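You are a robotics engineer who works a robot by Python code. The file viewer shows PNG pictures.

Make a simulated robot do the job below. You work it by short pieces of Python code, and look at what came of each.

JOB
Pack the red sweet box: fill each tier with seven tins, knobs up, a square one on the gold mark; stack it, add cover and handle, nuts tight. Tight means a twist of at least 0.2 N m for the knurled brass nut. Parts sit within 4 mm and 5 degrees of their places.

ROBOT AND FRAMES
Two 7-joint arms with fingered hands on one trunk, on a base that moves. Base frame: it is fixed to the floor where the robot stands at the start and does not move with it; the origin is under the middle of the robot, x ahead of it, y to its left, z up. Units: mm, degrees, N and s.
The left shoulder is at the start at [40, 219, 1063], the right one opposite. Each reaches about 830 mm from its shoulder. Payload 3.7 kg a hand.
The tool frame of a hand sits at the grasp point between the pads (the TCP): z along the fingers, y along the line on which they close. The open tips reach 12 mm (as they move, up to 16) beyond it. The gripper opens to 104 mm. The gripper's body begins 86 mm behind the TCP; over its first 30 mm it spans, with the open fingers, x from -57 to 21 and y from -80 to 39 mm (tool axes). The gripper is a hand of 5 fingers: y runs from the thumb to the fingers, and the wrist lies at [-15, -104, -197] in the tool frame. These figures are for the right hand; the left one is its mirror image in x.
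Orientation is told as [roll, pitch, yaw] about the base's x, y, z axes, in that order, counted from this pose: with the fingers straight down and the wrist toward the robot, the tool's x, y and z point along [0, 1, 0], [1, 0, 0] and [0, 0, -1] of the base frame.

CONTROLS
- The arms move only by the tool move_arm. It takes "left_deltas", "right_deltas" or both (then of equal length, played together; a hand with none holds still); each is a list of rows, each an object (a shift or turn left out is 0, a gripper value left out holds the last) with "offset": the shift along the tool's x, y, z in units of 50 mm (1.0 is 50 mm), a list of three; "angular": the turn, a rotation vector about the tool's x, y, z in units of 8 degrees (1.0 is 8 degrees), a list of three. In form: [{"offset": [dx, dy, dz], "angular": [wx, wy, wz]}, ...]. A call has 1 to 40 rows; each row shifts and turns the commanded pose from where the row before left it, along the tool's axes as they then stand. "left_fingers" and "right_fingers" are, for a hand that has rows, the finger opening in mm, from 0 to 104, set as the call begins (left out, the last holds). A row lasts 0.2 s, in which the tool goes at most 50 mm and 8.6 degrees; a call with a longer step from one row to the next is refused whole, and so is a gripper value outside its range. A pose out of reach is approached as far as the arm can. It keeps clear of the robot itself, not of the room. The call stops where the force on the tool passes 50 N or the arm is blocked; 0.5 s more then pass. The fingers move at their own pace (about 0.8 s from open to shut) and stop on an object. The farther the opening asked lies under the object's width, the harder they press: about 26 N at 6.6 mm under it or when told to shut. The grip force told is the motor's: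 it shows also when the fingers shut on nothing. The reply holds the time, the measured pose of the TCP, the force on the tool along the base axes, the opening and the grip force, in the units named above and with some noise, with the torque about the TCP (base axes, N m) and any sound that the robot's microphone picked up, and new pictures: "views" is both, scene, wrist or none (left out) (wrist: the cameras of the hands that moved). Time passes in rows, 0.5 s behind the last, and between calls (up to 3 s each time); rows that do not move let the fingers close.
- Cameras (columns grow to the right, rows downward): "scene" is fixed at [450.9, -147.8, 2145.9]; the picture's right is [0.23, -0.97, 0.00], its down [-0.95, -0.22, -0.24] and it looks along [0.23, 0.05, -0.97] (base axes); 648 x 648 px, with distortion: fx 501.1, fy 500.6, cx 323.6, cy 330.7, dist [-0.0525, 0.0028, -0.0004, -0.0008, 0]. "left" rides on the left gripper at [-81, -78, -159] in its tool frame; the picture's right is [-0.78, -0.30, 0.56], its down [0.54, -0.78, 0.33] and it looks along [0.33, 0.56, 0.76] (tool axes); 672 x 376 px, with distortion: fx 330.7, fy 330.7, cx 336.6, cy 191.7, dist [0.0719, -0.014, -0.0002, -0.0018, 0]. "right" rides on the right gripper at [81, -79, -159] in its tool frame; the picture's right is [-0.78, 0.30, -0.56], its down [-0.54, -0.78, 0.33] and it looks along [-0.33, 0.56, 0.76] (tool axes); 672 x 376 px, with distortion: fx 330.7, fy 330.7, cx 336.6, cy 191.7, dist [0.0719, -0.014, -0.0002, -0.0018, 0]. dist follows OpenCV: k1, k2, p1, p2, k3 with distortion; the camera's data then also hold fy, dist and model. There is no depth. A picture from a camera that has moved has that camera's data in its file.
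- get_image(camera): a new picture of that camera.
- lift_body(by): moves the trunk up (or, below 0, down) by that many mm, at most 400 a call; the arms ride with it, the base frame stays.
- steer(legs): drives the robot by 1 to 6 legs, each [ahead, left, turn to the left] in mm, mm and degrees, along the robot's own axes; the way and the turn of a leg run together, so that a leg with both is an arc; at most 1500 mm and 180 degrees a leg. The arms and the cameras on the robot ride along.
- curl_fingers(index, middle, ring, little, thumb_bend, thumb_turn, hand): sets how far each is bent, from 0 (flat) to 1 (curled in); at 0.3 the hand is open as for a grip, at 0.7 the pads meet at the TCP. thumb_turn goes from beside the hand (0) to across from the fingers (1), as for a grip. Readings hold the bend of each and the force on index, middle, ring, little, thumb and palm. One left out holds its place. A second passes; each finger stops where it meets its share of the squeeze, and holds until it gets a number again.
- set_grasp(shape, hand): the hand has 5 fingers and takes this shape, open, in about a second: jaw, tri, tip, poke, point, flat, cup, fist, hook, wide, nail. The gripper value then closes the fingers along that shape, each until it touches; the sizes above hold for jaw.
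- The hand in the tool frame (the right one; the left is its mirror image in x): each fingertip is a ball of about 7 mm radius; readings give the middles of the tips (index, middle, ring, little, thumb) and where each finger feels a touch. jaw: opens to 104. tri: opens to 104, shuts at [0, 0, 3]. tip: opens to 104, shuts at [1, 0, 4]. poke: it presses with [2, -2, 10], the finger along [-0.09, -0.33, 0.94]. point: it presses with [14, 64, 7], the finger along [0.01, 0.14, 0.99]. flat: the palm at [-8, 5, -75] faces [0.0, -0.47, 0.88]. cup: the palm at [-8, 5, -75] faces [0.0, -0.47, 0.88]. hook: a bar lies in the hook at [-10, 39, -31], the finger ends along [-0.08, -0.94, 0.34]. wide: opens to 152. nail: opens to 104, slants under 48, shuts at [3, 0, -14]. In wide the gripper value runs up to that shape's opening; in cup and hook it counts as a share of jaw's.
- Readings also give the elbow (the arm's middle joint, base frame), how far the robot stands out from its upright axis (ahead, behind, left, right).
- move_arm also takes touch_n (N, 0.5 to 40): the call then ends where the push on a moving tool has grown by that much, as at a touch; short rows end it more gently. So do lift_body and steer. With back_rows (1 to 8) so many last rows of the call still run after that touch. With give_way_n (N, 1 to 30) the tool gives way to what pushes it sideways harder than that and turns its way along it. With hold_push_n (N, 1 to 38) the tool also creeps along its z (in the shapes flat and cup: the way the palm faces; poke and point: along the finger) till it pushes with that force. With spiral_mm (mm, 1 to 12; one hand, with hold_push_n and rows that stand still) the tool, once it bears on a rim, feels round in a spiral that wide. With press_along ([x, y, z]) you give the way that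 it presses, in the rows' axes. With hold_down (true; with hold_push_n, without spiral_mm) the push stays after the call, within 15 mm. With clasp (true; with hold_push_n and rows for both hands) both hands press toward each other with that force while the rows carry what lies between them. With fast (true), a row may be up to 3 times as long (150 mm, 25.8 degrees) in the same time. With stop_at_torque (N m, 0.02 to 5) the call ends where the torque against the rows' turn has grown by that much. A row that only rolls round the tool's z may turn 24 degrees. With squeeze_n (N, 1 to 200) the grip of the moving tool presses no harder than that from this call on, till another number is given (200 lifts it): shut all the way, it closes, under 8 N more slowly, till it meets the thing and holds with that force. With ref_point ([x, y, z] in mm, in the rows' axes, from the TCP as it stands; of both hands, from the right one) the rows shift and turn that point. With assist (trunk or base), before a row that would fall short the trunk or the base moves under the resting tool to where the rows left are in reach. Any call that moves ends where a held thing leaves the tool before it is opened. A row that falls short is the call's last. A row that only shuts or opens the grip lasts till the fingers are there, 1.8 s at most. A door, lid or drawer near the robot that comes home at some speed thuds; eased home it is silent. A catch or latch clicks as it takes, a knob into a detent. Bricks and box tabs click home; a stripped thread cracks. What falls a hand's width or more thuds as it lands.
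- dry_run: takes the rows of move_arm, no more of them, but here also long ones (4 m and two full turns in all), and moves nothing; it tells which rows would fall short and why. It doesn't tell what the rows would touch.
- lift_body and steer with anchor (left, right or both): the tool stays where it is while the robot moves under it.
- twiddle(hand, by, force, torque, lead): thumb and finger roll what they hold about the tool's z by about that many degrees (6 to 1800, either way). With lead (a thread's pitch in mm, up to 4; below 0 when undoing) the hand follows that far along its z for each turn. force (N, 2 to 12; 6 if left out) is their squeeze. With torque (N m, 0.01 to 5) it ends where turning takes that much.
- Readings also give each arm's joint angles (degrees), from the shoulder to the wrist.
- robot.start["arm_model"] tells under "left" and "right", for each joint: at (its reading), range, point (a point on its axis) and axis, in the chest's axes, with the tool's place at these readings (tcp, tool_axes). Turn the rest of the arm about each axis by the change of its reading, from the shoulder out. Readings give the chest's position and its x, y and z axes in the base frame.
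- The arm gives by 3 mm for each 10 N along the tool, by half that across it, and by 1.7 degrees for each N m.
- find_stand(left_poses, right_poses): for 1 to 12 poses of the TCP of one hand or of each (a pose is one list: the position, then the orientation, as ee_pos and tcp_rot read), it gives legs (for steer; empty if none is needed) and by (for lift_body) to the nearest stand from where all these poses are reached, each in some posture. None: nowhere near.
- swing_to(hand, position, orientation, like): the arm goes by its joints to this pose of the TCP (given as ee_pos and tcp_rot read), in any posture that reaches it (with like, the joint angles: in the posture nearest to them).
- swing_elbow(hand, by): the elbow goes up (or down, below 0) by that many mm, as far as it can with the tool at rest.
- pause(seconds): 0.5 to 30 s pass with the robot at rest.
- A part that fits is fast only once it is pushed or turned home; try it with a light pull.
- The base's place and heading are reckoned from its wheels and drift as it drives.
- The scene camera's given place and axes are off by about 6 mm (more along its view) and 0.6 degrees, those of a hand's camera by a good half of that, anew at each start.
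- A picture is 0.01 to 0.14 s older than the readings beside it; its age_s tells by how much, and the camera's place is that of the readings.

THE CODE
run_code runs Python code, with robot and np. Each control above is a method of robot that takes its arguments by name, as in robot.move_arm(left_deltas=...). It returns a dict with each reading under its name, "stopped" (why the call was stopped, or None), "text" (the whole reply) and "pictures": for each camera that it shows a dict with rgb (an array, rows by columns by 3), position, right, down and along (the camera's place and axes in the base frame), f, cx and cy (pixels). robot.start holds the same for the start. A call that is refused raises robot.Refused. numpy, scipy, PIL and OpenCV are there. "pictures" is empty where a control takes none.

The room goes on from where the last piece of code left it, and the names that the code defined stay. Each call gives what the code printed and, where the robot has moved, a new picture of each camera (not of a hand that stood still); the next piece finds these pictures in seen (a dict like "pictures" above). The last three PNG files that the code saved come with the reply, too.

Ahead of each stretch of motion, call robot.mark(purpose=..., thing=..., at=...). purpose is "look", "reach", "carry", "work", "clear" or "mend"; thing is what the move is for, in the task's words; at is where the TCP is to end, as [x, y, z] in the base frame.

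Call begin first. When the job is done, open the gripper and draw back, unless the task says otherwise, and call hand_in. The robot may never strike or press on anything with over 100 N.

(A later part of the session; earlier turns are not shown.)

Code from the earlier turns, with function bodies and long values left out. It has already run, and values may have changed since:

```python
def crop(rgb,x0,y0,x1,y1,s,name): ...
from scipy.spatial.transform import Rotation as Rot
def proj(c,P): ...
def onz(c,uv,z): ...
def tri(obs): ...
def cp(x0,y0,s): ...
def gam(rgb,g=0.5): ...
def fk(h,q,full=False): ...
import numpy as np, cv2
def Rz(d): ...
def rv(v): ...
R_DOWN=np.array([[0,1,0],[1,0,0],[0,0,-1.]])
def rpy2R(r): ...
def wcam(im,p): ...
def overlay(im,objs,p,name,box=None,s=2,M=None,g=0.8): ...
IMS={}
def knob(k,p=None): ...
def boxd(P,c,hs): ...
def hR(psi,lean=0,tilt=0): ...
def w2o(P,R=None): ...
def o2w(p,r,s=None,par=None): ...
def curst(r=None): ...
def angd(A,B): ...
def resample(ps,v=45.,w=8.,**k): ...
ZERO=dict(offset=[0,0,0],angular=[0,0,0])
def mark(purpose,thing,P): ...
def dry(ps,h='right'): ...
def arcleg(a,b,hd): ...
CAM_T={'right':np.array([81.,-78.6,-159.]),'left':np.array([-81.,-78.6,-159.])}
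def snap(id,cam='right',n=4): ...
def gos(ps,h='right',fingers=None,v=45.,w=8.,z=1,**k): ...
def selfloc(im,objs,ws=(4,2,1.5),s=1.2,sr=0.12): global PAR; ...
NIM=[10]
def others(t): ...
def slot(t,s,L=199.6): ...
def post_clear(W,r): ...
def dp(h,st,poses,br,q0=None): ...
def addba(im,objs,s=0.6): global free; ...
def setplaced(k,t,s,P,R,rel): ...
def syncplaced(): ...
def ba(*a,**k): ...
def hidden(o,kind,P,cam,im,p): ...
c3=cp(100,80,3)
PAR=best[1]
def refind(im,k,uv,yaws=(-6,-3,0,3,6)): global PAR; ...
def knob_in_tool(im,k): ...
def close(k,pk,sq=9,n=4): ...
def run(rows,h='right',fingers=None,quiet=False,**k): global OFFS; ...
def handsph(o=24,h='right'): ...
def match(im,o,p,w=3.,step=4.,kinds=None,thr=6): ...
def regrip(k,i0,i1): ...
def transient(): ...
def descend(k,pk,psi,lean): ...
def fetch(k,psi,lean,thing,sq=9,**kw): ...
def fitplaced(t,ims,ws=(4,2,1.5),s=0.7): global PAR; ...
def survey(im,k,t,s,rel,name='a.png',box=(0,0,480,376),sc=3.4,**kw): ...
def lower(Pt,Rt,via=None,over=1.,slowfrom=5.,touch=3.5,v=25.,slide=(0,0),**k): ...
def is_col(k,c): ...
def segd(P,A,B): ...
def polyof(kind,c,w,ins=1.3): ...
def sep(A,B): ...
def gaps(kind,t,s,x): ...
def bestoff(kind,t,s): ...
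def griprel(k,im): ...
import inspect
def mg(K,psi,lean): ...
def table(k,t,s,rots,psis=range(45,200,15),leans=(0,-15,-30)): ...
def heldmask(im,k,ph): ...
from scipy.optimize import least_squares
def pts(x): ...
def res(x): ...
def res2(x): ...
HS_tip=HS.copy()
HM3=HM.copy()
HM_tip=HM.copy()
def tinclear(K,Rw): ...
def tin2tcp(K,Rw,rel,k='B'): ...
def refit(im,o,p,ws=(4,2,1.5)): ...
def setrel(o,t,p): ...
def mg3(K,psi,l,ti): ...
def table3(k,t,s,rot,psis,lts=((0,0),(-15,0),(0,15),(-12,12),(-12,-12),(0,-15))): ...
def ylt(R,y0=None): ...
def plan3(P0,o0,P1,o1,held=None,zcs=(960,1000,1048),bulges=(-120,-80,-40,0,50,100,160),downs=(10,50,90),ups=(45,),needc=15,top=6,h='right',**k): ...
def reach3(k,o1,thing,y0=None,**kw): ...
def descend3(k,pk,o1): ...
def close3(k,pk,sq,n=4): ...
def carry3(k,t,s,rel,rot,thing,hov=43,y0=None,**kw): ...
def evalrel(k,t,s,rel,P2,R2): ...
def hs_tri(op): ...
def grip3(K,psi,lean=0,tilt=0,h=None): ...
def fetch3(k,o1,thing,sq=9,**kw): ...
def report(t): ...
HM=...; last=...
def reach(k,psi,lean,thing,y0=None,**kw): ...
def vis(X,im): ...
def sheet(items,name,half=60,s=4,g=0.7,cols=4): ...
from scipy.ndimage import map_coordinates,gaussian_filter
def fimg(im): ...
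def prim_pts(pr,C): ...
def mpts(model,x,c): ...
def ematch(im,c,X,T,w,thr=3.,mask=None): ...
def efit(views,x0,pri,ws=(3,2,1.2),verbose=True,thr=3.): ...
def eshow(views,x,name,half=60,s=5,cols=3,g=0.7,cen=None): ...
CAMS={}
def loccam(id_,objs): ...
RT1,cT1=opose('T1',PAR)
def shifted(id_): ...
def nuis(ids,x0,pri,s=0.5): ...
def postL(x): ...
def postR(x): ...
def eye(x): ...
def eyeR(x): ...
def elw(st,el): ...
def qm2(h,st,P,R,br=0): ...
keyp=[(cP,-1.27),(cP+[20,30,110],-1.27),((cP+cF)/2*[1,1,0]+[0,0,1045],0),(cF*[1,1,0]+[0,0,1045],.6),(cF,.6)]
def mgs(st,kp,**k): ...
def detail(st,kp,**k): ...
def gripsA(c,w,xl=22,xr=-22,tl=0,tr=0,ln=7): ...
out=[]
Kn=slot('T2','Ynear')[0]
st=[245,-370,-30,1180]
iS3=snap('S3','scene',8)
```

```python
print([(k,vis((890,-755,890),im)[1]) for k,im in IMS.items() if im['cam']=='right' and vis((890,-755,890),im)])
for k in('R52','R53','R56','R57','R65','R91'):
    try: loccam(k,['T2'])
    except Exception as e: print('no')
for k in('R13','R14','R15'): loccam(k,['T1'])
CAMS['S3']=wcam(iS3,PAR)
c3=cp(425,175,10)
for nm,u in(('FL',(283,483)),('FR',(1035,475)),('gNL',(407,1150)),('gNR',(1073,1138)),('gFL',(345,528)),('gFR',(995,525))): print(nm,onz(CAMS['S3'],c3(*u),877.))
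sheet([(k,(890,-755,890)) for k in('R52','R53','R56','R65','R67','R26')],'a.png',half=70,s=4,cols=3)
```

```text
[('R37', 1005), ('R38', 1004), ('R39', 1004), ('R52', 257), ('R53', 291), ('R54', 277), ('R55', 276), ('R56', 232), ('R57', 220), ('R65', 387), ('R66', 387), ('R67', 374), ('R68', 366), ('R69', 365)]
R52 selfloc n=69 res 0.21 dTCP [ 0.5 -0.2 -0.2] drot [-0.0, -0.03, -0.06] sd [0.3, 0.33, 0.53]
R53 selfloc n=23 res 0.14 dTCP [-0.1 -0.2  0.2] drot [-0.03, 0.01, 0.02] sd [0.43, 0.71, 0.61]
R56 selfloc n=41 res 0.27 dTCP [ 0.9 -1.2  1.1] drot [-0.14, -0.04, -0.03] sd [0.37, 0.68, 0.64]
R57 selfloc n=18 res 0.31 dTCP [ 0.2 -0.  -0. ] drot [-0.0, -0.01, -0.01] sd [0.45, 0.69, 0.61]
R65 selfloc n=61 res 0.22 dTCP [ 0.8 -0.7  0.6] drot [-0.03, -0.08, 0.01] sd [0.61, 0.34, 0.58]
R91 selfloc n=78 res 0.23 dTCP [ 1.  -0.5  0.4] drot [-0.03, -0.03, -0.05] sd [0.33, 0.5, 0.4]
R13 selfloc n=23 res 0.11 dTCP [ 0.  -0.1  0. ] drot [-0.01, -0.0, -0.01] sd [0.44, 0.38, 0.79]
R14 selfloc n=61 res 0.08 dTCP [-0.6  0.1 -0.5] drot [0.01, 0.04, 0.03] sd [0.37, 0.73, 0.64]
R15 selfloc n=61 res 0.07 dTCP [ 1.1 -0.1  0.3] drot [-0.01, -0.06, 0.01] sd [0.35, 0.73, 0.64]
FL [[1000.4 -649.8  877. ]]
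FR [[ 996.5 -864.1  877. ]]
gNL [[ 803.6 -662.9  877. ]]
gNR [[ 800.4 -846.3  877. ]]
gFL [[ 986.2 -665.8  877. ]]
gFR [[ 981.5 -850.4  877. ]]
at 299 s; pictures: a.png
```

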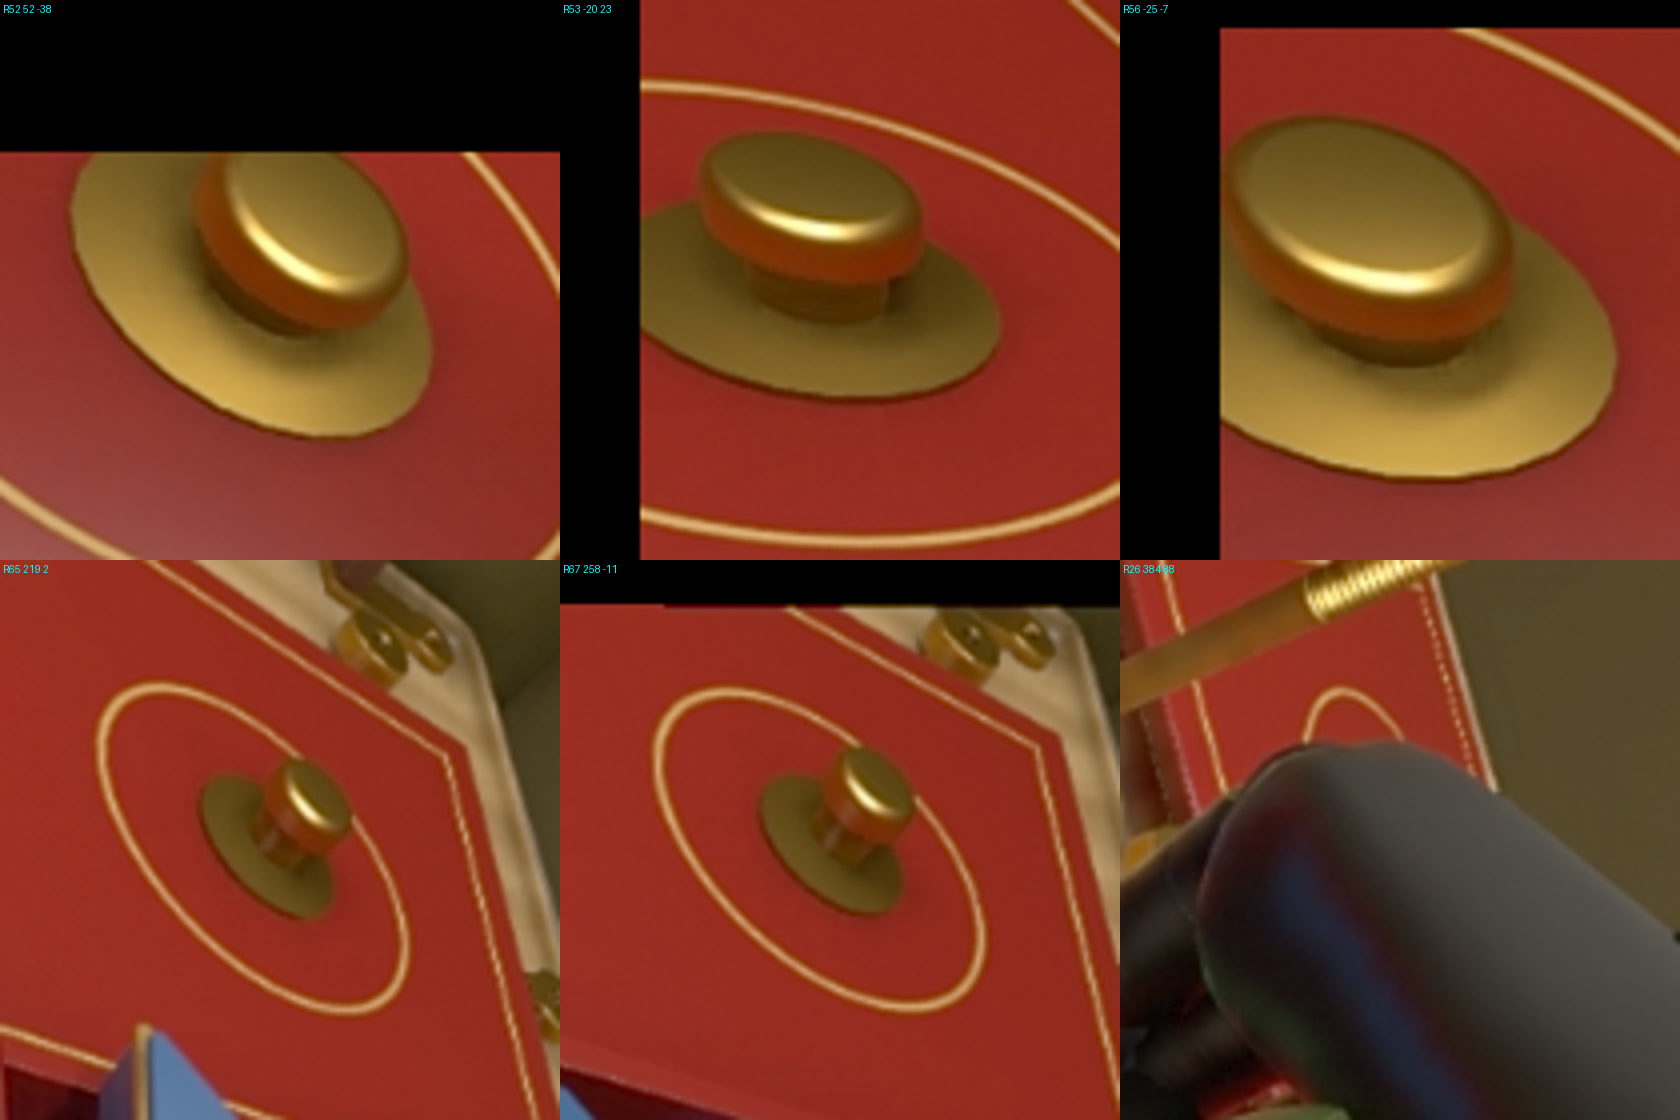

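```python
def mpts3(model,x,c):
    o=[(*prim_pts((pr[0].lower(),)+tuple(pr[1:]),c['position']),pr[0].isupper()) for pr in model(x)]
    return np.concatenate([a for a,b,f in o]),np.concatenate([b for a,b,f in o]),np.concatenate([np.full(len(a),f) for a,b,f in o])
def ematch(im,c,X,T,F,w,thr=3.,mask=None):
    uv=proj(c,X);t=proj(c,X+T*0.2)-uv;t/=np.linalg.norm(t,axis=1)[:,None]+1e-9;n=np.c_[-t[:,1],t[:,0]]
    s=np.arange(-w-3,w+3.01,0.25);G=fimg(im);H_,W_=G.shape[:2];uv=np.nan_to_num(np.clip(uv,-1e4,1e4));Q=uv[:,None]+n[:,None]*s[None,:,None]
    prof=sum(np.stack([map_coordinates(G[...,i],[Q[...,1]+t[:,1:]*e,Q[...,0]+t[:,:1]*e],order=1,mode='nearest') for i in range(3)],-1) for e in(-.7,0,.7))/3
    ge=np.linalg.norm(prof[:,12:-8]-prof[:,8:-12],axis=2);gp=prof[...,1];gr=gp[:,10:-10]-np.maximum(gp[:,:-20],gp[:,20:])*0.5-np.minimum(gp[:,:-20],gp[:,20:])*0.5
    g=np.where(F[:,None],gr,ge);s=s[10:-10];gw=g*np.exp(-.5*(s/(w*1.1))**2)
    loc=np.zeros_like(g,bool);loc[:,1:-1]=(g[:,1:-1]>=g[:,2:])&(g[:,1:-1]>=g[:,:-2]);j=np.where(loc,gw,-1).argmax(1);i=np.arange(len(j));jj=np.clip(j,1,len(s)-2)
    a,b,d=g[i,jj-1],g[i,jj],g[i,jj+1];off=s[jj]+0.25*np.clip((a-d)/(2*(a-2*b+d)-1e-9),-1,1)
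    ok=loc[i,j]&(b>np.where(F,8,thr))&(uv[:,0]>3)&(uv[:,0]<W_-4)&(uv[:,1]>4)&(uv[:,1]<H_-4)
    D=X-c['position'];ok&=(D@c['along'])>0.55*np.linalg.norm(D,axis=1)
    if mask is not None: ok&=~mask[np.clip(uv[:,1].astype(int),0,H_-1),np.clip(uv[:,0].astype(int),0,W_-1)]
    return ok,uv+n*off[:,None],n
def efit(views,x0,pri,ws=(3,2,1.2),verbose=True,thr=3.,mu=None):
    names=list(pri);x=dict(x0);v0=np.array([(mu or x0)[k] for k in names],float);sg=np.array([pri[k] for k in names])
    cam=lambda c,x:c(x) if callable(c) else c
    for w in ws:
        Ms=[ematch(im,cam(c,x),*mpts3(m,x,cam(c,x)),w,thr,mk) for im,c,m,mk in views];xb=np.array([x[k] for k in names],float)
        def f(u):
            v=xb+(u-10)*sg;q=dict(x);q.update(zip(names,v));o=[]
            for (im,c,m,mk),(ok,e,n) in zip(views,Ms):
                cc=cam(c,q);o.append(((proj(cc,mpts3(m,q,cc)[0][ok])-e[ok])*n[ok]).sum(1) if ok.any() else np.zeros(0))
            r=np.concatenate(o)/0.5;return np.r_[np.sign(r)*np.sqrt(2*np.log1p(r*r/2)),(v-v0)/sg]
        s=least_squares(f,np.full(len(names),10.),diff_step=1e-5,max_nfev=8);x.update(zip(names,xb+(s.x-10)*sg))
    sd=np.sqrt(np.diag(np.linalg.inv(s.jac.T@s.jac)))*sg;efit.Ms=Ms;efit.sd=dict(zip(names,sd))
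    if verbose: print('n',[int(m[0].sum()) for m in Ms],'res %.2f'%(np.std(s.fun[:-len(names)])*.5),' '.join('%s=%.2f(%.2f)'%(k,x[k],d) for k,d in zip(names,sd) if verbose>1 or not(k[0] in 'RSL' and k[1].isdigit())))
    return x
mpts=lambda m,x,c:mpts3(m,x,c)[:2]
def pose6(x,n): return rv([x.get(n+'rx',0),x.get(n+'ry',0),0])@Rz(x[n+'w']),np.array([x[n+'a'],x[n+'b'],x[n+'z']])
def sq(kind,R,t,h,z,n=24,e=4): return [(kind,R,t,(h*c0[0]+e*np.sign(c1[0]-c0[0]),h*c0[1]+e*np.sign(c1[1]-c0[1]),z),(h*c1[0]-e*np.sign(c1[0]-c0[0]),h*c1[1]-e*np.sign(c1[1]-c0[1]),z),n) for c0,c1 in(((1,1),(1,-1)),((1,-1),(-1,-1)),((-1,-1),(-1,1)),((-1,1),(1,1)))]
def covflat(x):
    R,t=pose6(x,'C');return sq('L',R,t,x['gl'],0)+[('C',R,t,0,x['gr'],-180,171)]
def covfull(x):
    R,t=pose6(x,'C');return covflat(x)+[('c',R,t,0.5,x['kd'],-110,110),('s',R,t,x['k0']+2,x['k1']-2,x['kR'],3),('c',R,t,x['k1']-0.7,x['kR']-.7,125,235),('c',R,t,x['k0']+.7,x['kR']-.7,-55,55)]
ids=('R52','R53','R56','R65','R67','R26','R14','R91');x0=dict(Ca=893,Cb=-756.3,Cz=877,Cw=-1.1,gl=92,gr=51,kd=23,k0=15,k1=25,kR=13)
pri=dict(Ca=3,Cb=3,Cz=3,Cw=1,gl=2,gr=2);nuis(ids,x0,pri,.5)
def nmask(im): return im.get('mask') if im.get('mask') is not None else HM_tip
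V=[(IMS[k],shifted(k),covflat,nmask(IMS[k])|HM3) for k in ids];xC=efit(V,x0,pri,ws=(8,4,2,1.2))
V=[(IMS[k],shifted(k),covfull,nmask(IMS[k])|HM3) for k in ids[:5]];xC=efit(V,xC,dict(kd=1,k0=2,k1=2,kR=1),ws=(5,3,1.5));eshow(V,xC,'a.png',half=70,s=4,cols=3,cen=(893,-756,890))
```

```text
n [62, 70, 58, 108, 84, 40, 50, 20] res 0.13 Ca=890.08(0.24) Cb=-753.29(0.28) Cz=886.21(0.30) Cw=-1.23(0.03) gl=91.28(0.12) gr=49.30(0.08)
n [104, 118, 101, 162, 138] res 0.30 kd=21.48(0.05) k0=12.98(0.11) k1=23.31(0.09) kR=11.80(0.06)
at 299 s; pictures: a.png
```

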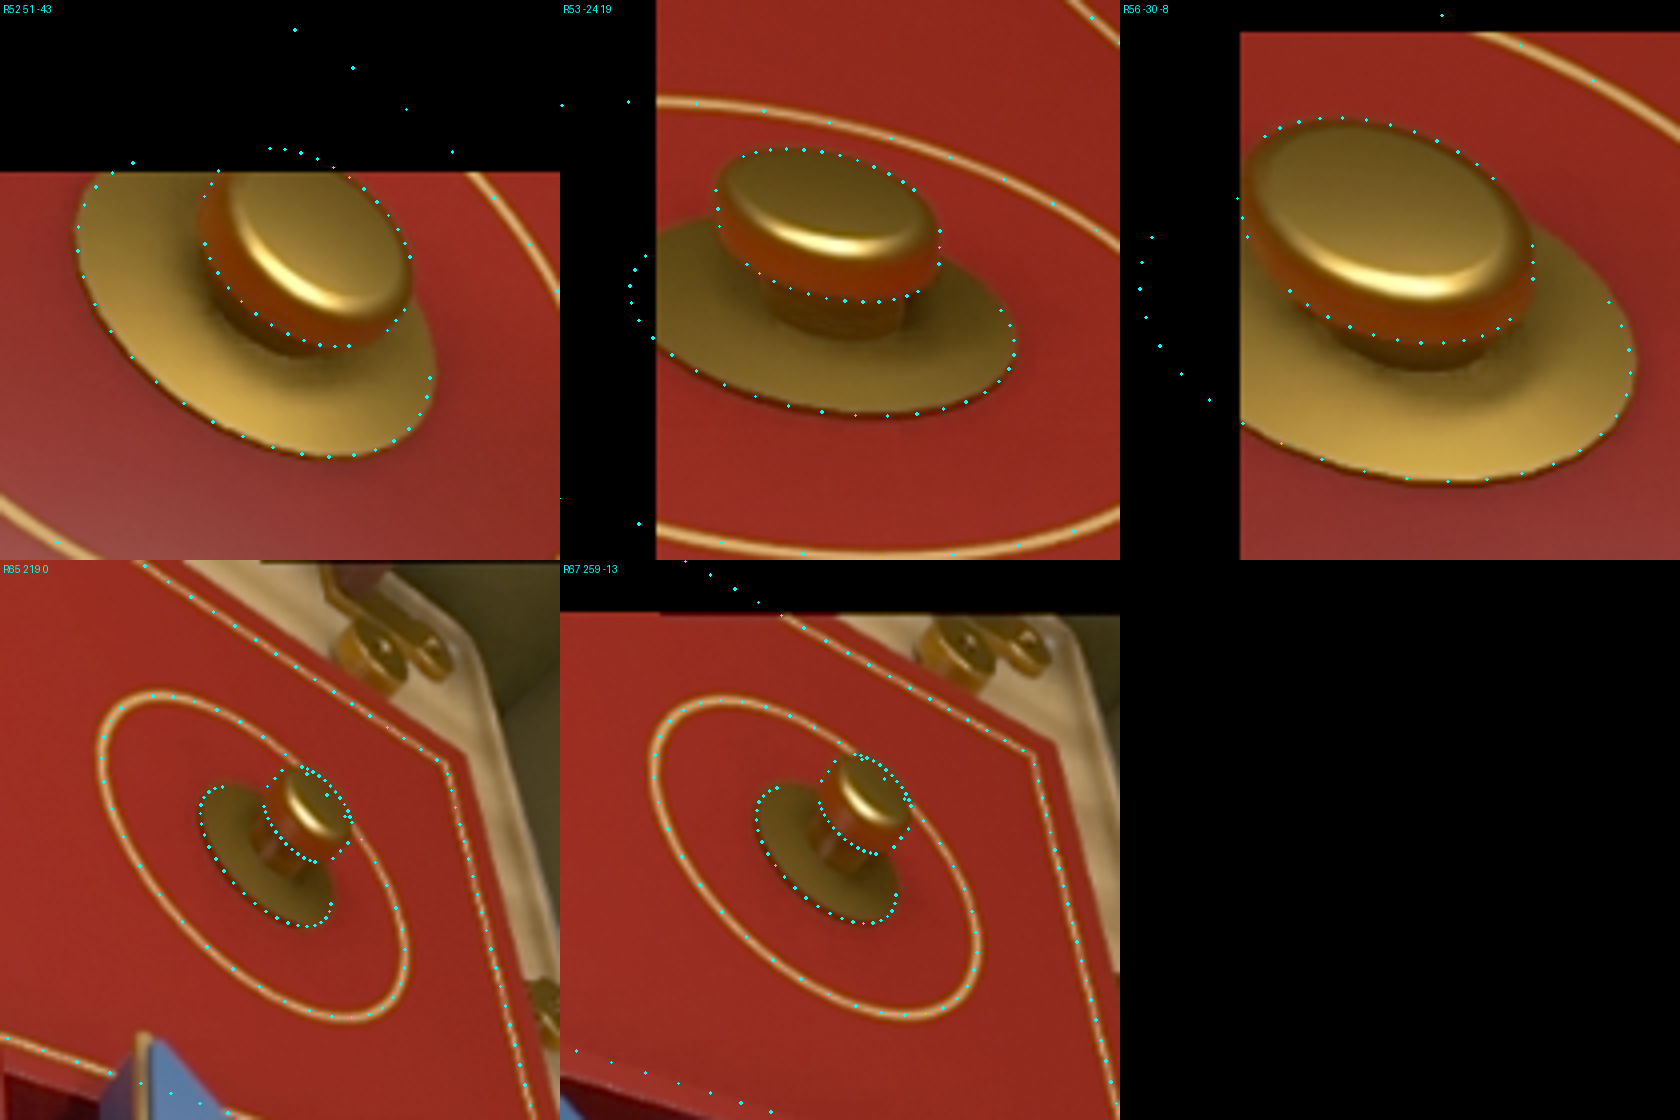

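```python
RC,cC=pose6(xC,'C')
for k in CAMS:
    if k+'x' in xC and k not in globals().setdefault('SH',set()): CAMS[k]=shifted(k)(xC);SH.add(k)
sheet([(k,cC+RC@[0,121.6,-6]) for k in('R65','R67','R25','R26')]+[(k,cC+RC@[0,-121.6,-6]) for k in('R52','R53','R56','R65')],'a.png',half=28,s=7,cols=4)
sheet([(k,(1060,-755,900)) for k in('R7','R14')],'b.png',half=90,s=5,cols=2)
```

```text
at 299 s; pictures: a.png, b.png
```

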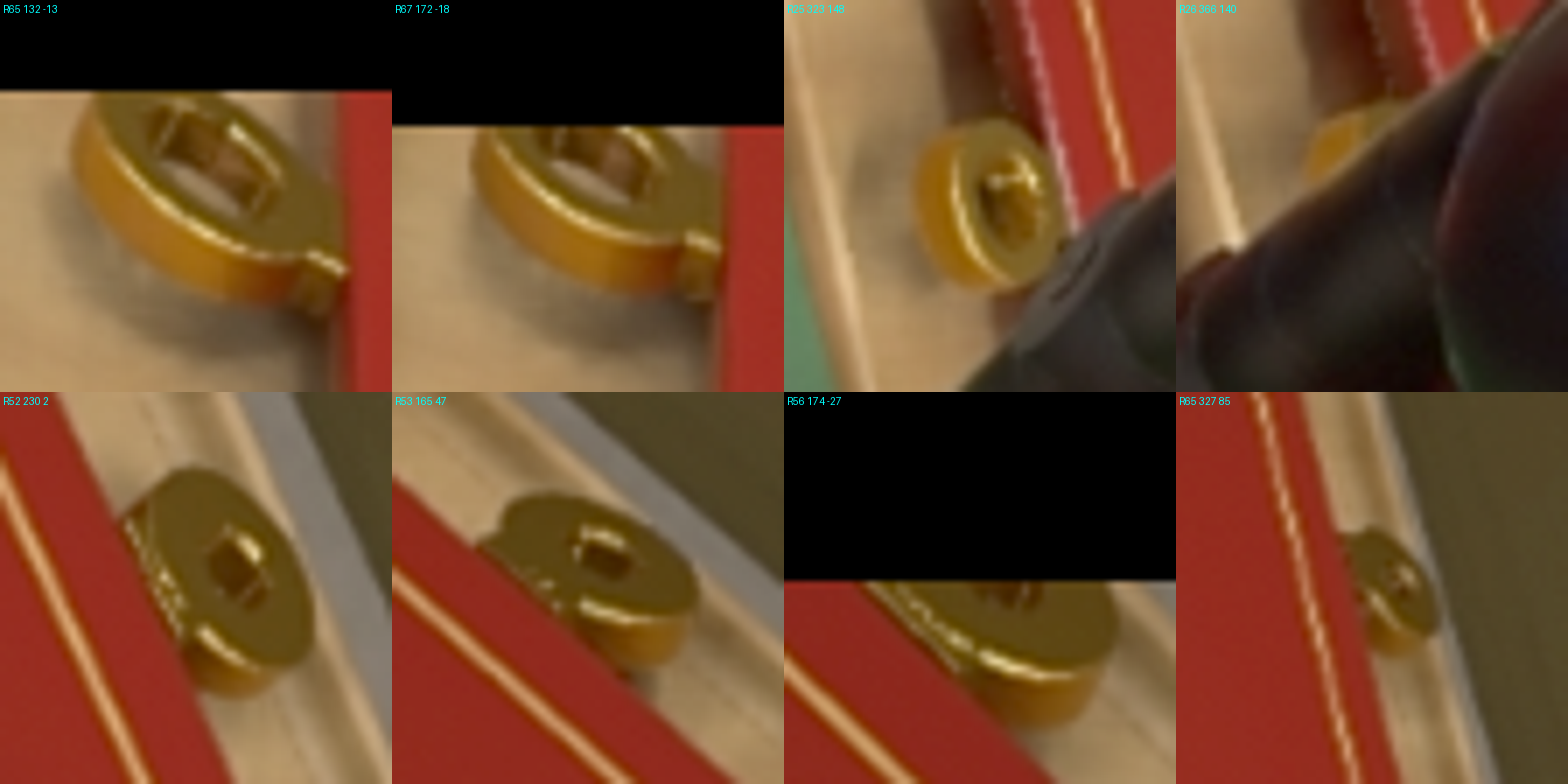

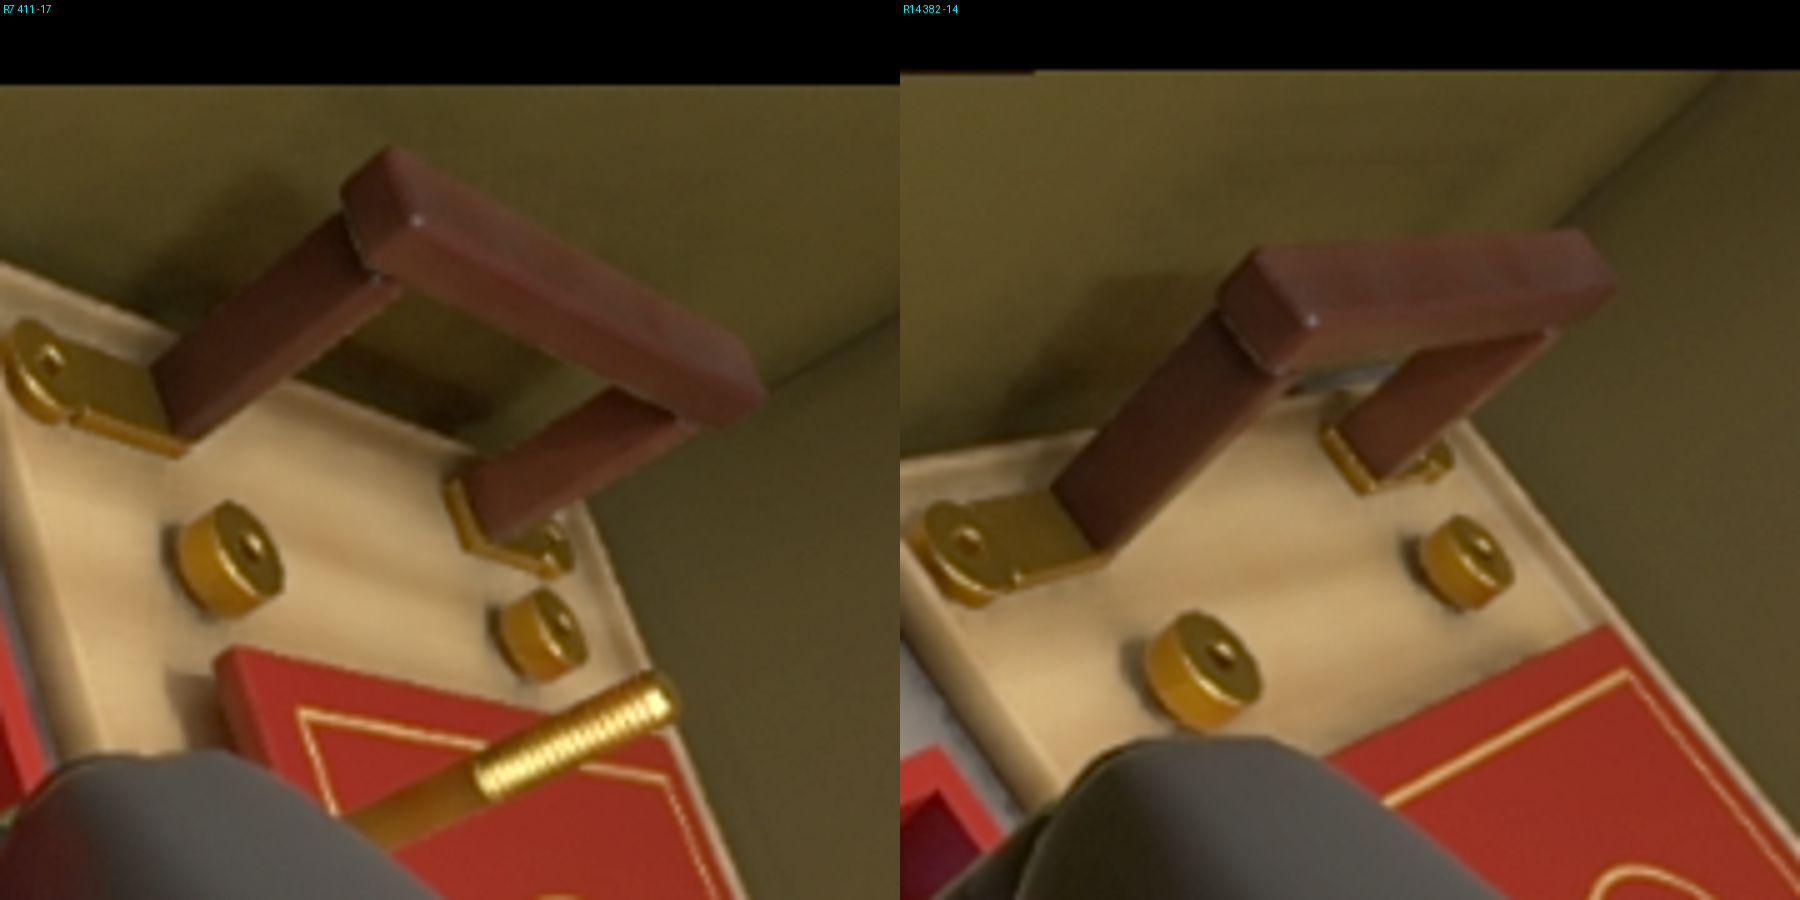

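```python
q7=cp(411,-17,5);q14=lambda u,v:cp(382,-14,5)(u-900,v)
def T3(nm,*obs):
    X,r=tri(list(obs));print(nm,X,np.round(np.abs(r).max(),1));return X
S=CAMS['S3'];A7=CAMS['R7'];A14=CAMS['R14']
T3('bar top near-left',(A7,q7(420,215)),(A14,q14(1313,318)),(S,c3(378,148)))
T3('bar top far-left',(A7,q7(395,147)),(A14,q14(1257,245)),(S,c3(372,92)))
T3('bar top near-right',(A7,q7(765,397)),(A14,q14(1617,283)),(S,c3(1020,143)))
T3('eyeL',(A7,q7(50,360)),(A14,q14(966,543)),(S,c3(192,243)))
T3('eyeR',(A7,q7(552,535)),(CAMS['R65'],cp(263,-47,4)(258,278)),(S,c3(1035,238)))
T3('nutL',(A7,q7(250,548)),(A14,q14(1220,657)),(S,c3(366,380)))
T3('nutR',(A7,q7(560,625)),(A14,q14(1482,552)),(S,c3(914,368)),(CAMS['R65'],cp(263,-47,4)(208,277)))
e=T3('cover eyeR',(CAMS['R52'],cp(230,2,7)(235,567-392)),(CAMS['R53'],cp(165,47,7)(603-392,553-392)),(CAMS['R65'],cp(327,85,7)(1400-1176,578-392)));print(RC.T@(e-cC))
print('table far edge',onz(S,c3(1165,143),863.),'wall corner',onz(S,c3(1200,215),700.))
```

```text
bar top near-left [1068.4 -666.7  941.7] 0.7
bar top far-left [1086.3 -667.3  941.4] 1.6
bar top near-right [1065.3 -844.5  940.9] 0.4
eyeL [1078.5 -633.2  872.5] 0.7
eyeR [1073.9 -879.5  871. ] 1.1
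nutL [1029.9 -675.4  881.4] 0.7
nutR [1029.9 -833.3  880.9] 1.3
cover eyeR [ 887.3 -874.2  887.1] 0.3
[  -0.2 -120.9    0.8]
table far edge [[1107.1 -925.   863. ]] wall corner [[ 1170.8 -1016.4   700. ]]
at 299 s; pictures: none, as the robot has not moved
```

```python
def ray2(c,u):
    a=onz(c,u,c['position'][2]-100)[0];d=a-c['position'];return c['position'][:2],d[:2]/np.linalg.norm(d[:2])
q65=cp(263,-47,4)
L=[ray2(A7,q7(800,378)),ray2(A7,q7(890,318)),ray2(A14,q14(1560,222)),ray2(A14,q14(1700,90)),ray2(CAMS['R65'],q65(325,345)),ray2(CAMS['R65'],q65(460,215)),ray2(S,c3(1200,215)),ray2(S,c3(1380,50))]
A=np.array([[-d[1],d[0]] for p,d in L]);b_=np.array([[-d[1],d[0]]@p for p,d in L]);x=np.linalg.lstsq(A,b_,rcond=None)[0];print('corner',x,(A@x-b_).round(1))
iS1=iS3
for nm,u in (('shelf front edge L',(20,172)),('shelf front edge R',(630,158))): print(nm,[onz(S,u,z)[0].round() for z in(1320,1345)])
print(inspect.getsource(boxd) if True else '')
```

```text
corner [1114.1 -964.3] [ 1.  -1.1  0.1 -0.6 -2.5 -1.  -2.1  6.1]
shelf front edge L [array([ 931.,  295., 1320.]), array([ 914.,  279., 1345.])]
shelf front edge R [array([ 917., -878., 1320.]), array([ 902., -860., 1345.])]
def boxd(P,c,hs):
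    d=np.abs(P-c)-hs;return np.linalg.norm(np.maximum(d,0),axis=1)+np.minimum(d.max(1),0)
at 299 s; pictures: none, as the robot has not moved
```

```python
pL=cT1+RT1@[0,121.4,0];pR=cT1+RT1@[0,-121.4,0]
def jobs(h,st):
    o={}
    best=lambda Ps,Rs:max(min(qm2(h,st,np.array(P,float),R)[0] for P in Ps) for R in Rs)
    o['cover']=best([cC+[0,0,18],cC+[0,0,140],cT1+[0,0,120],cT1+[0,0,74]],[hR(p,0,-12) for p in(-15,0,15)])
    o['hpick']=best([(1076,-756,936),(1050,-756,1080)],[hR(-1,0,-18)])
    o['hplace']=min(best([cT1+[0,0,160],cT1+[0,0,128]],[hR(0,0,t)]) for t in(0,-18))
    ps=range(-75,76,25)
    o['nutL']=best([(1030,-675.4,878)],[hR(p) for p in ps]);o['nutR']=best([(1030,-833,878)],[hR(p) for p in ps])
    o['pL']=best([pL+[0,0,70],pL+[0,0,110]],[hR(p) for p in ps]);o['pR']=best([pR+[0,0,70],pR+[0,0,110]],[hR(p) for p in ps])
    return o
for h,hds in(('left',(-30,-45,-60,-75)),('right',(30,45,60,75))):
    for hd in hds:
        for b in(-380,-460,-540,-620):
            o=jobs(h,[245,b,hd,1180]);print(h,hd,b,' '.join('%s %.0f'%kv for kv in o.items()),'  MIN %.0f'%min(o.values()))
```

```text
left -30 -380 cover -33 hpick -162 hplace 35 nutL -105 nutR -208 pL 55 pR 57   MIN -208
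left -30 -460 cover 31 hpick -108 hplace 35 nutL -62 nutR -153 pL 54 pR 56   MIN -153
left -30 -540 cover 37 hpick -60 hplace 31 nutL -25 nutR -104 pL 53 pR 55   MIN -104
left -30 -620 cover 39 hpick -2 hplace 31 nutL 19 nutR -61 pL 52 pR 55   MIN -61
left -45 -380 cover 32 hpick -104 hplace 29 nutL -49 nutR -151 pL 47 pR 54   MIN -151
left -45 -460 cover 28 hpick -51 hplace 23 nutL 9 nutR -97 pL 42 pR 53   MIN -97
left -45 -540 cover 28 hpick 12 hplace 22 nutL 42 nutR -48 pL 38 pR 51   MIN -48
left -45 -620 cover 30 hpick 46 hplace 24 nutL 59 nutR 10 pL 35 pR 48   MIN 10
left -60 -380 cover 25 hpick -50 hplace 19 nutL 17 nutR -96 pL 31 pR 54   MIN -96
left -60 -460 cover 22 hpick 17 hplace 16 nutL 55 nutR -44 pL 33 pR 50   MIN -44
left -60 -540 cover 21 hpick 42 hplace 17 nutL 60 nutR 18 pL 34 pR 40   MIN 17
left -60 -620 cover 22 hpick 41 hplace 18 nutL 62 nutR 56 pL 36 pR 32   MIN 18
left -75 -380 cover 20 hpick 12 hplace 14 nutL 55 nutR -49 pL 31 pR 38   MIN -49
left -75 -460 cover 17 hpick 40 hplace 13 nutL 62 nutR 15 pL 33 pR 30   MIN 13
left -75 -540 cover 19 hpick 43 hplace 10 nutL 52 nutR 56 pL 35 pR 34   MIN 10
left -75 -620 cover 19 hpick 42 hplace 10 nutL 48 nutR 62 pL 37 pR 31   MIN 10
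right 30 -380 cover 30 hpick 29 hplace 34 nutL 48 nutR 1 pL 56 pR 50   MIN 1
right 30 -460 cover 24 hpick 36 hplace 36 nutL 55 nutR 30 pL 57 pR 41   MIN 24
right 30 -540 cover 14 hpick 30 hplace 35 nutL 41 nutR 36 pL 40 pR 32   MIN 14
right 30 -620 cover 7 hpick 23 hplace 37 nutL 35 nutR 35 pL -25 pR 30   MIN -25
right 45 -380 cover 23 hpick 45 hplace 23 nutL 56 nutR 16 pL 53 pR 42   MIN 16
right 45 -460 cover 21 hpick 38 hplace 29 nutL 51 nutR 45 pL 54 pR 39   MIN 21
right 45 -540 cover 20 hpick 31 hplace 28 nutL 38 nutR 34 pL 56 pR 32   MIN 20
right 45 -620 cover 12 hpick 28 hplace 29 nutL 35 nutR 36 pL 48 pR 26   MIN 12
right 60 -380 cover 18 hpick 36 hplace 15 nutL 49 nutR 13 pL 49 pR 33   MIN 13
right 60 -460 cover 16 hpick 32 hplace 19 nutL 47 nutR 42 pL 54 pR 30   MIN 16
right 60 -540 cover 18 hpick 30 hplace 26 nutL 47 nutR 49 pL 55 pR 32   MIN 18
right 60 -620 cover 13 hpick 26 hplace 24 nutL 37 nutR 36 pL 55 pR 31   MIN 13
right 75 -380 cover 13 hpick 19 hplace 13 nutL 34 nutR -24 pL 30 pR 34   MIN -24
right 75 -460 cover 14 hpick 20 hplace 13 nutL 38 nutR 24 pL 36 pR 31   MIN 13
right 75 -540 cover 14 hpick 27 hplace 18 nutL 42 nutR 34 pL 48 pR 33   MIN 14
right 75 -620 cover 12 hpick 26 hplace 27 nutL 43 nutR 38 pL 55 pR 30   MIN 12
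at 299 s; pictures: none, as the robot has not moved
```

```python
HAND='right'
def meas(h=None,r=None):
    h=h or HAND;r=r or last;return o2w(r[h+'_ee_pos'],rpy2R(r[h+'_tcp_rot']))
def show_r(r,hs):
    for h in hs:
        P,R=meas(h,r);print(h[0].upper(),'t=%.1f'%r['clock'],'P',P,'ylt',ylt(R),'F',r.get(h+'_mean force',r[h+'_force']),'M',r[h+'_moment'],'open',r[h+'_opening'],'grip',r[h+'_grasp_force'],r[h+'_finger forces'],'q',np.round(r[h+'_joint angles']).astype(int).tolist(),'elb',o2w(r[h+'_elbow'],np.eye(3))[0].round())
    if r['stopped']: print('  STOP:',r['stopped'])
    for l in r['text'].split('\n'):
        if any(w in l for w in('sound','heard','click','thud','short','crack')): print('  >',l)
def run2(L=None,R=None,lf=None,rf=None,**k):
    global last
    a={}
    if L is not None: a['left_deltas']=L
    if R is not None: a['right_deltas']=R
    if lf is not None: a['left_fingers']=lf
    if rf is not None: a['right_fingers']=rf
    last=robot.move_arm(**a,**k);show_r(last,[h for h,x in(('left',L),('right',R)) if x is not None]);return last
def run(rows,h=None,fingers=None,quiet=False,**k):
    h=h or HAND;return run2(L=rows,lf=fingers,**k) if h=='left' else run2(R=rows,rf=fingers,**k)
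def nsnap(h=None):
    h=h or HAND;NIM[0]+=1;im=snap(('R%d' if h=='right' else 'L%d')%NIM[0],h);im['nomark']=True;im['mask']=HM if h=='right' or HAND=='left' else HM[:,::-1];return im
def release(thing,o=21):
    mark('clear',thing,meas()[0]);run([ZERO],fingers=o)
print(last['clock'],CAM_T)
P,R=meas('right');Pr=np.array([515,-800,1010.]);Rr=hR(-1,7)
psR=plan3(P,ylt(R),Pr,(-1,7,0),None,zcs=(1010,),bulges=(0,),downs=(1,),ups=(40,),needc=10)
P,R=meas('left');Pg=knob('Y1')+[0,0,12.7];o0=ylt(R)
pl=lambda f:P+(Pg+[0,0,34]-P)*f
psL=[(pl(f)+np.array([0,0,1])*(P[2]-Pg[2]-34)*(f-f*f)*0.9,hR(o0[0]+(-90-o0[0])*min(1,f*1.08))) for f in np.linspace(0,1,40)]
psL=resample(psL,40,7.5,e0=.5,e1=.3);print(len(psL),dry(psL[1:],'left')[1][:200])
v,Q=dp('left',curst(),psL,0,np.array(last['left_joint angles']));print(v);print(Q[::3].round())
```

```text
298.6 {'right': array([  81. ,  -78.6, -159. ]), 'left': array([ -81. ,  -78.6, -159. ])}
plan z,bulge,up,down,clear,margin,len (1010, 0, 40, 1, 72, 2, 209) 12 right hand would fall short: row 10, 11, 12 (row 10: the arm is stretched; short by 10.0 mm and 6.0 degrees; no clear posture reaches the last pose from here; it does with the base -141.0 mm ahead and -141.0 to the left; it does with the tool turned by [-29.0, -7.0, 0.0] degrees about the base axes; with assist the robot looks for a place from which the rows are in reach)
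right fingertips at the last pose, as now bent (base frame): [[723.0, -626.0, 1006.0], [713.0, -645.0, 1066.0], [714.0, -663.
NO PLAN 1
20 left hand would fall short: row 15, 16 (row 15: joint 1, 2 at its end (1 is at the shoulder); short by 33.0 mm and 5.0 degrees; another posture of the arm reaches the last pose; with assist the robot 
-500.0086786832748
[[ 104.  -24.   31.  113.  -85. -142.  -74.  320.   98. 1247.]
 [ 101.  -24.   33.  112.  -74. -150.  -80.  325.   98. 1233.]
 [  95.  -26.   35.  110.  -57. -156.  -84.  327.   89. 1202.]
 [  78.  -16.   21.  108.   19. -163.  -37.  343.  137. 1116.]
 [  71.  -28.   29.  104.   -4. -160.  -77.  315.   80. 1086.]
 [  54.   -4.   -3.   95.   63. -139.  -50.  308.  197.  993.]
 [  47.  -13.    1.   84.   39. -139.  -82.  278.  146.  965.]]
at 299 s; pictures: scene
```

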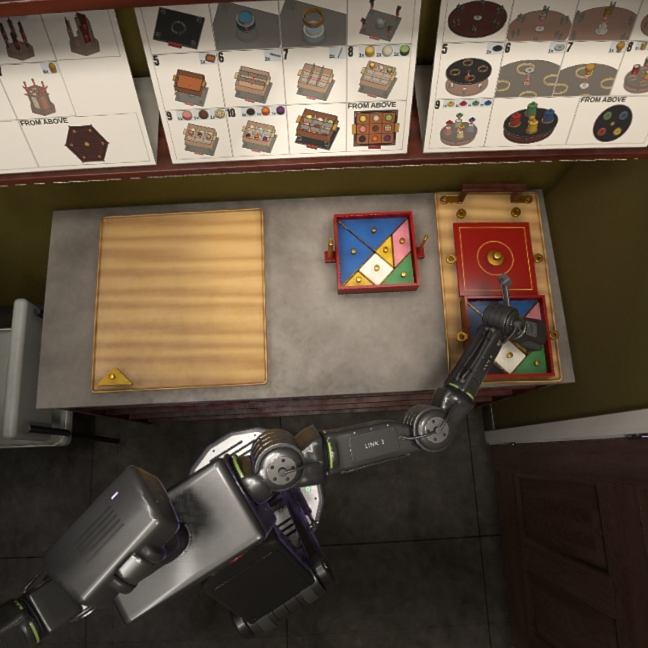

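```python
st0=curst();stF=[245,-370,-30,st0[3]];leg=arcleg(*stF[:3]);print('leg',np.round(leg,1))
def arc(st,leg,f):
    th=np.radians(leg[2]*f);v=np.array([leg[0],leg[1],0])*f*(np.sin(th/2)/(th/2) if abs(th)>1e-9 else 1);d=Rz(st[2]+leg[2]*f/2)@v
    return [st[0]+d[0],st[1]+d[1],st[2]+leg[2]*f,st[3]]
print([np.round(arc(st0,leg,f)[:3]).tolist() for f in np.linspace(0,1,7)])
for Pr,o in(((590,-770,1000),(-35,0,0)),((570,-760,1000),(-25,0,0)),((560,-750,1000),(-15,0,0))):
    print(Pr,o,[round(qm2('right',arc(st0,leg,f),np.array(Pr,float),hR(*o))[0]) for f in np.linspace(0,1,7)],[qm2('right',arc(st0,leg,f),np.array(Pr,float),hR(*o))[1].round().tolist() for f in(0,.5,1)])
m,q,E=qm2('left',st0,Pg+[0,0,90],hR(-90));print(m,q,E);m2,q2,E2=qm2('left',st0,Pg,hR(-90));print(m2,q2,E2)
q0=np.array(last['left_joint angles']);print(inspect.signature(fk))
```

```text
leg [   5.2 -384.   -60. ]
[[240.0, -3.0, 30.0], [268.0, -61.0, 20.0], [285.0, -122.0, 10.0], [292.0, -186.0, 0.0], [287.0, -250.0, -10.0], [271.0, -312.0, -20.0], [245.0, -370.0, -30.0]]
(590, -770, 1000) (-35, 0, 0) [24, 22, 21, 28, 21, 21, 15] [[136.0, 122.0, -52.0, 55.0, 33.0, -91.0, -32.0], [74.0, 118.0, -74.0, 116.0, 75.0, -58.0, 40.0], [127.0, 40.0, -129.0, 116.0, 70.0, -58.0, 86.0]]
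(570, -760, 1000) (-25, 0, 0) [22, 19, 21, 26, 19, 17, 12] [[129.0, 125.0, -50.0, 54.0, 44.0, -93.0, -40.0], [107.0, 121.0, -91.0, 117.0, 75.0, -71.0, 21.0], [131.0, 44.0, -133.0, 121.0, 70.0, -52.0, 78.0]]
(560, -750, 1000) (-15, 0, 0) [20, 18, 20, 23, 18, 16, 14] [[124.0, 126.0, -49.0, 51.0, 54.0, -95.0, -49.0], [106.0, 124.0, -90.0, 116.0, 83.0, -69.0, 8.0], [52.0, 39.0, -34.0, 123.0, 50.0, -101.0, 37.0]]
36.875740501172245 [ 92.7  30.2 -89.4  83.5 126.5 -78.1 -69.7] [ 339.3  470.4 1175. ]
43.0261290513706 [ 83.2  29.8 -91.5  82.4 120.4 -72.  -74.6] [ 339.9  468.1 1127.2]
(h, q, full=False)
at 299 s; pictures: none, as the robot has not moved
```

```python
HS=HS_tip;P,R=meas('right');Pr=np.array([590,-770,1000.])
psR=plan3(P,ylt(R),Pr,(-35,0,0),None,zcs=(1000,),bulges=(0,),downs=(1,),ups=(40,),needc=10)
if psR is not None: mark('clear','small yellow tin',Pr);gos(psR[1:],'right')
def fkw(h,q,st):
    o=fk(h,q,True);return o
o=fk('left',q0,True);print([np.shape(x) for x in o])
for f in np.linspace(0,1,9):
    o=fk('left',q0+(q-q0)*f,True);print(round(f,2),(Rz(st0[2])@o[0]+[st0[0],st0[1],st0[3]]).round(),(Rz(st0[2])@o[1][:,2]).round(2))
```

```text
plan z,bulge,up,down,clear,margin,len (1000, 0, 40, 1, 999, 20, 131) 8 ok
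R t=301.4 P [ 590.1 -769.5 1000.3] ylt [-35.   -0.    0.1] F [0.0, 0.7, -0.2] M [0.03, 0.0, -0.01] open 16.5 grip 0.0 [0.0, 0.1, 0.0, 0.1, 0.0, 0.0] q [107, 131, -70, 55, 72, -74, -18] elb [ 347. -483. 1112.]
[(3,), (3, 3), (7, 3), (7, 3)]
0.0 [ 408.  387. 1274.] [ 0.  0. -1.]
0.12 [ 374.  453. 1257.] [ 0.1 -0.1 -1. ]
0.25 [ 362.  493. 1213.] [ 0.1 -0.3 -1. ]
0.38 [ 381.  505. 1157.] [ 0.1 -0.4 -0.9]
0.5 [ 427.  486. 1105.] [ 0.1 -0.4 -0.9]
0.62 [ 484.  441. 1066.] [ 0.  -0.4 -0.9]
0.75 [ 537.  378. 1037.] [-0.  -0.3 -0.9]
0.88 [ 576.  315. 1013.] [-0.  -0.2 -1. ]
1.0 [601. 269. 990.] [-0.  0. -1.]
at 301 s; pictures: scene, right
```

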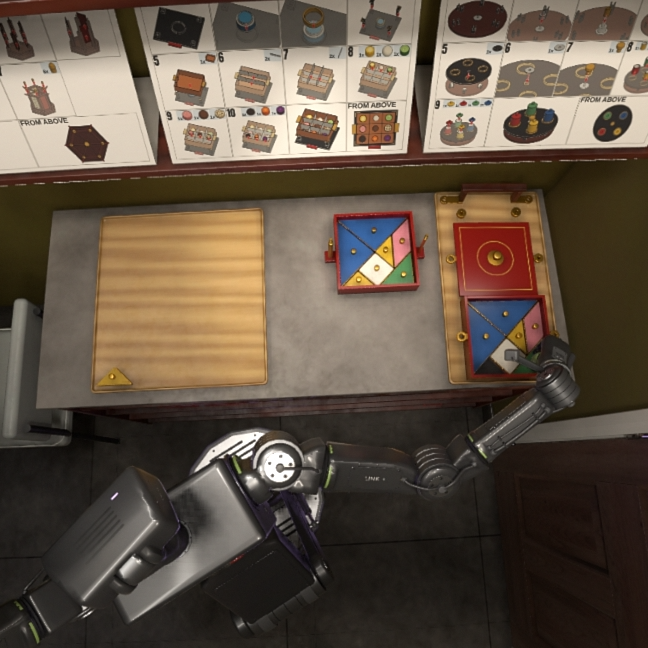

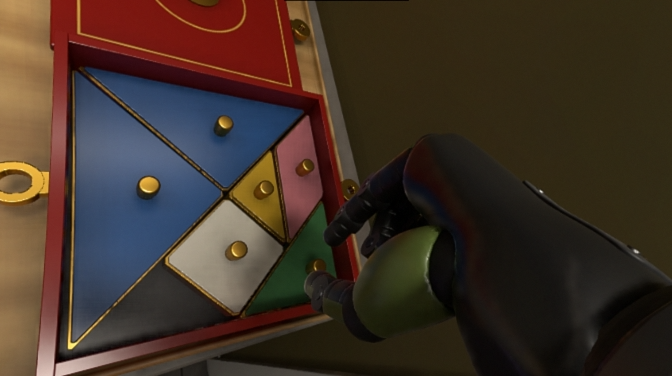

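```python
imT=nsnap('right');imT['notbot']=True;imT['kinds']=('rimo_n','rimo_f','rimi_n','rimi_f')
selfloc(imT,['T2'],s=1.0);p=dict(selfloc.p);CAMS[imT['id']]=wcam(imT,p);imT.pop('kinds');MM=[]
for o in others('T2'): p,Ma=refit(imT,o,p,ws=(2,1.5));MM+=Ma;setrel(o,'T2',p)
report('T2');print(bestoff('Y','T2','Ynear'))
overlay(imT,['T2']+others('T2'),p,'a.png',(0,0,420,376),3.6,MM,g=0.65)
def R2rpy(r): return Rot.from_matrix(r@R_DOWN.T).as_euler('xyz',degrees=True)
def swing(h,P,R,like):
    global last
    p_,r_=w2o(P,R);assert angd(rpy2R(R2rpy(r_)),r_)<0.01
    last=robot.swing_to(hand=h,position=[float(x) for x in p_],orientation=[float(x) for x in R2rpy(r_)],like=[float(x) for x in like]);show_r(last,[h])
Ph=Pg+[0,0,50];m,q,E=qm2('left',curst(),Ph,hR(-90));mark('reach','small yellow tin',Pg)
swing('left',Ph,hR(-90),q)
last=robot.set_grasp(shape='tip',hand='left');print(last['left_fingertips'],last['left_opening'])
```

```text
Traceback (most recent call last):
  File "code58", line 6, in match
    CS[0]=max(0.6,w*0.4);return _m2(im,o,p,w,step,kinds,thr)
                                ~~~^^^^^^^^^^^^^^^^^^^^^^^^^
  File "code49", line 5, in match
    return _match(im,o,p,w,step,kinds,thr)
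  File "code40", line 10, in edges
    if k not in 'BGYWP': return _edges(o,p,c)
                                ~~~~~~^^^^^^^
  File "code40", line 7, in local
    return _local(name,p)
TypeError: sq() missing 3 required positional arguments: 't', 'h', and 'z'
at 301 s; pictures: none, as the robot has not moved
```

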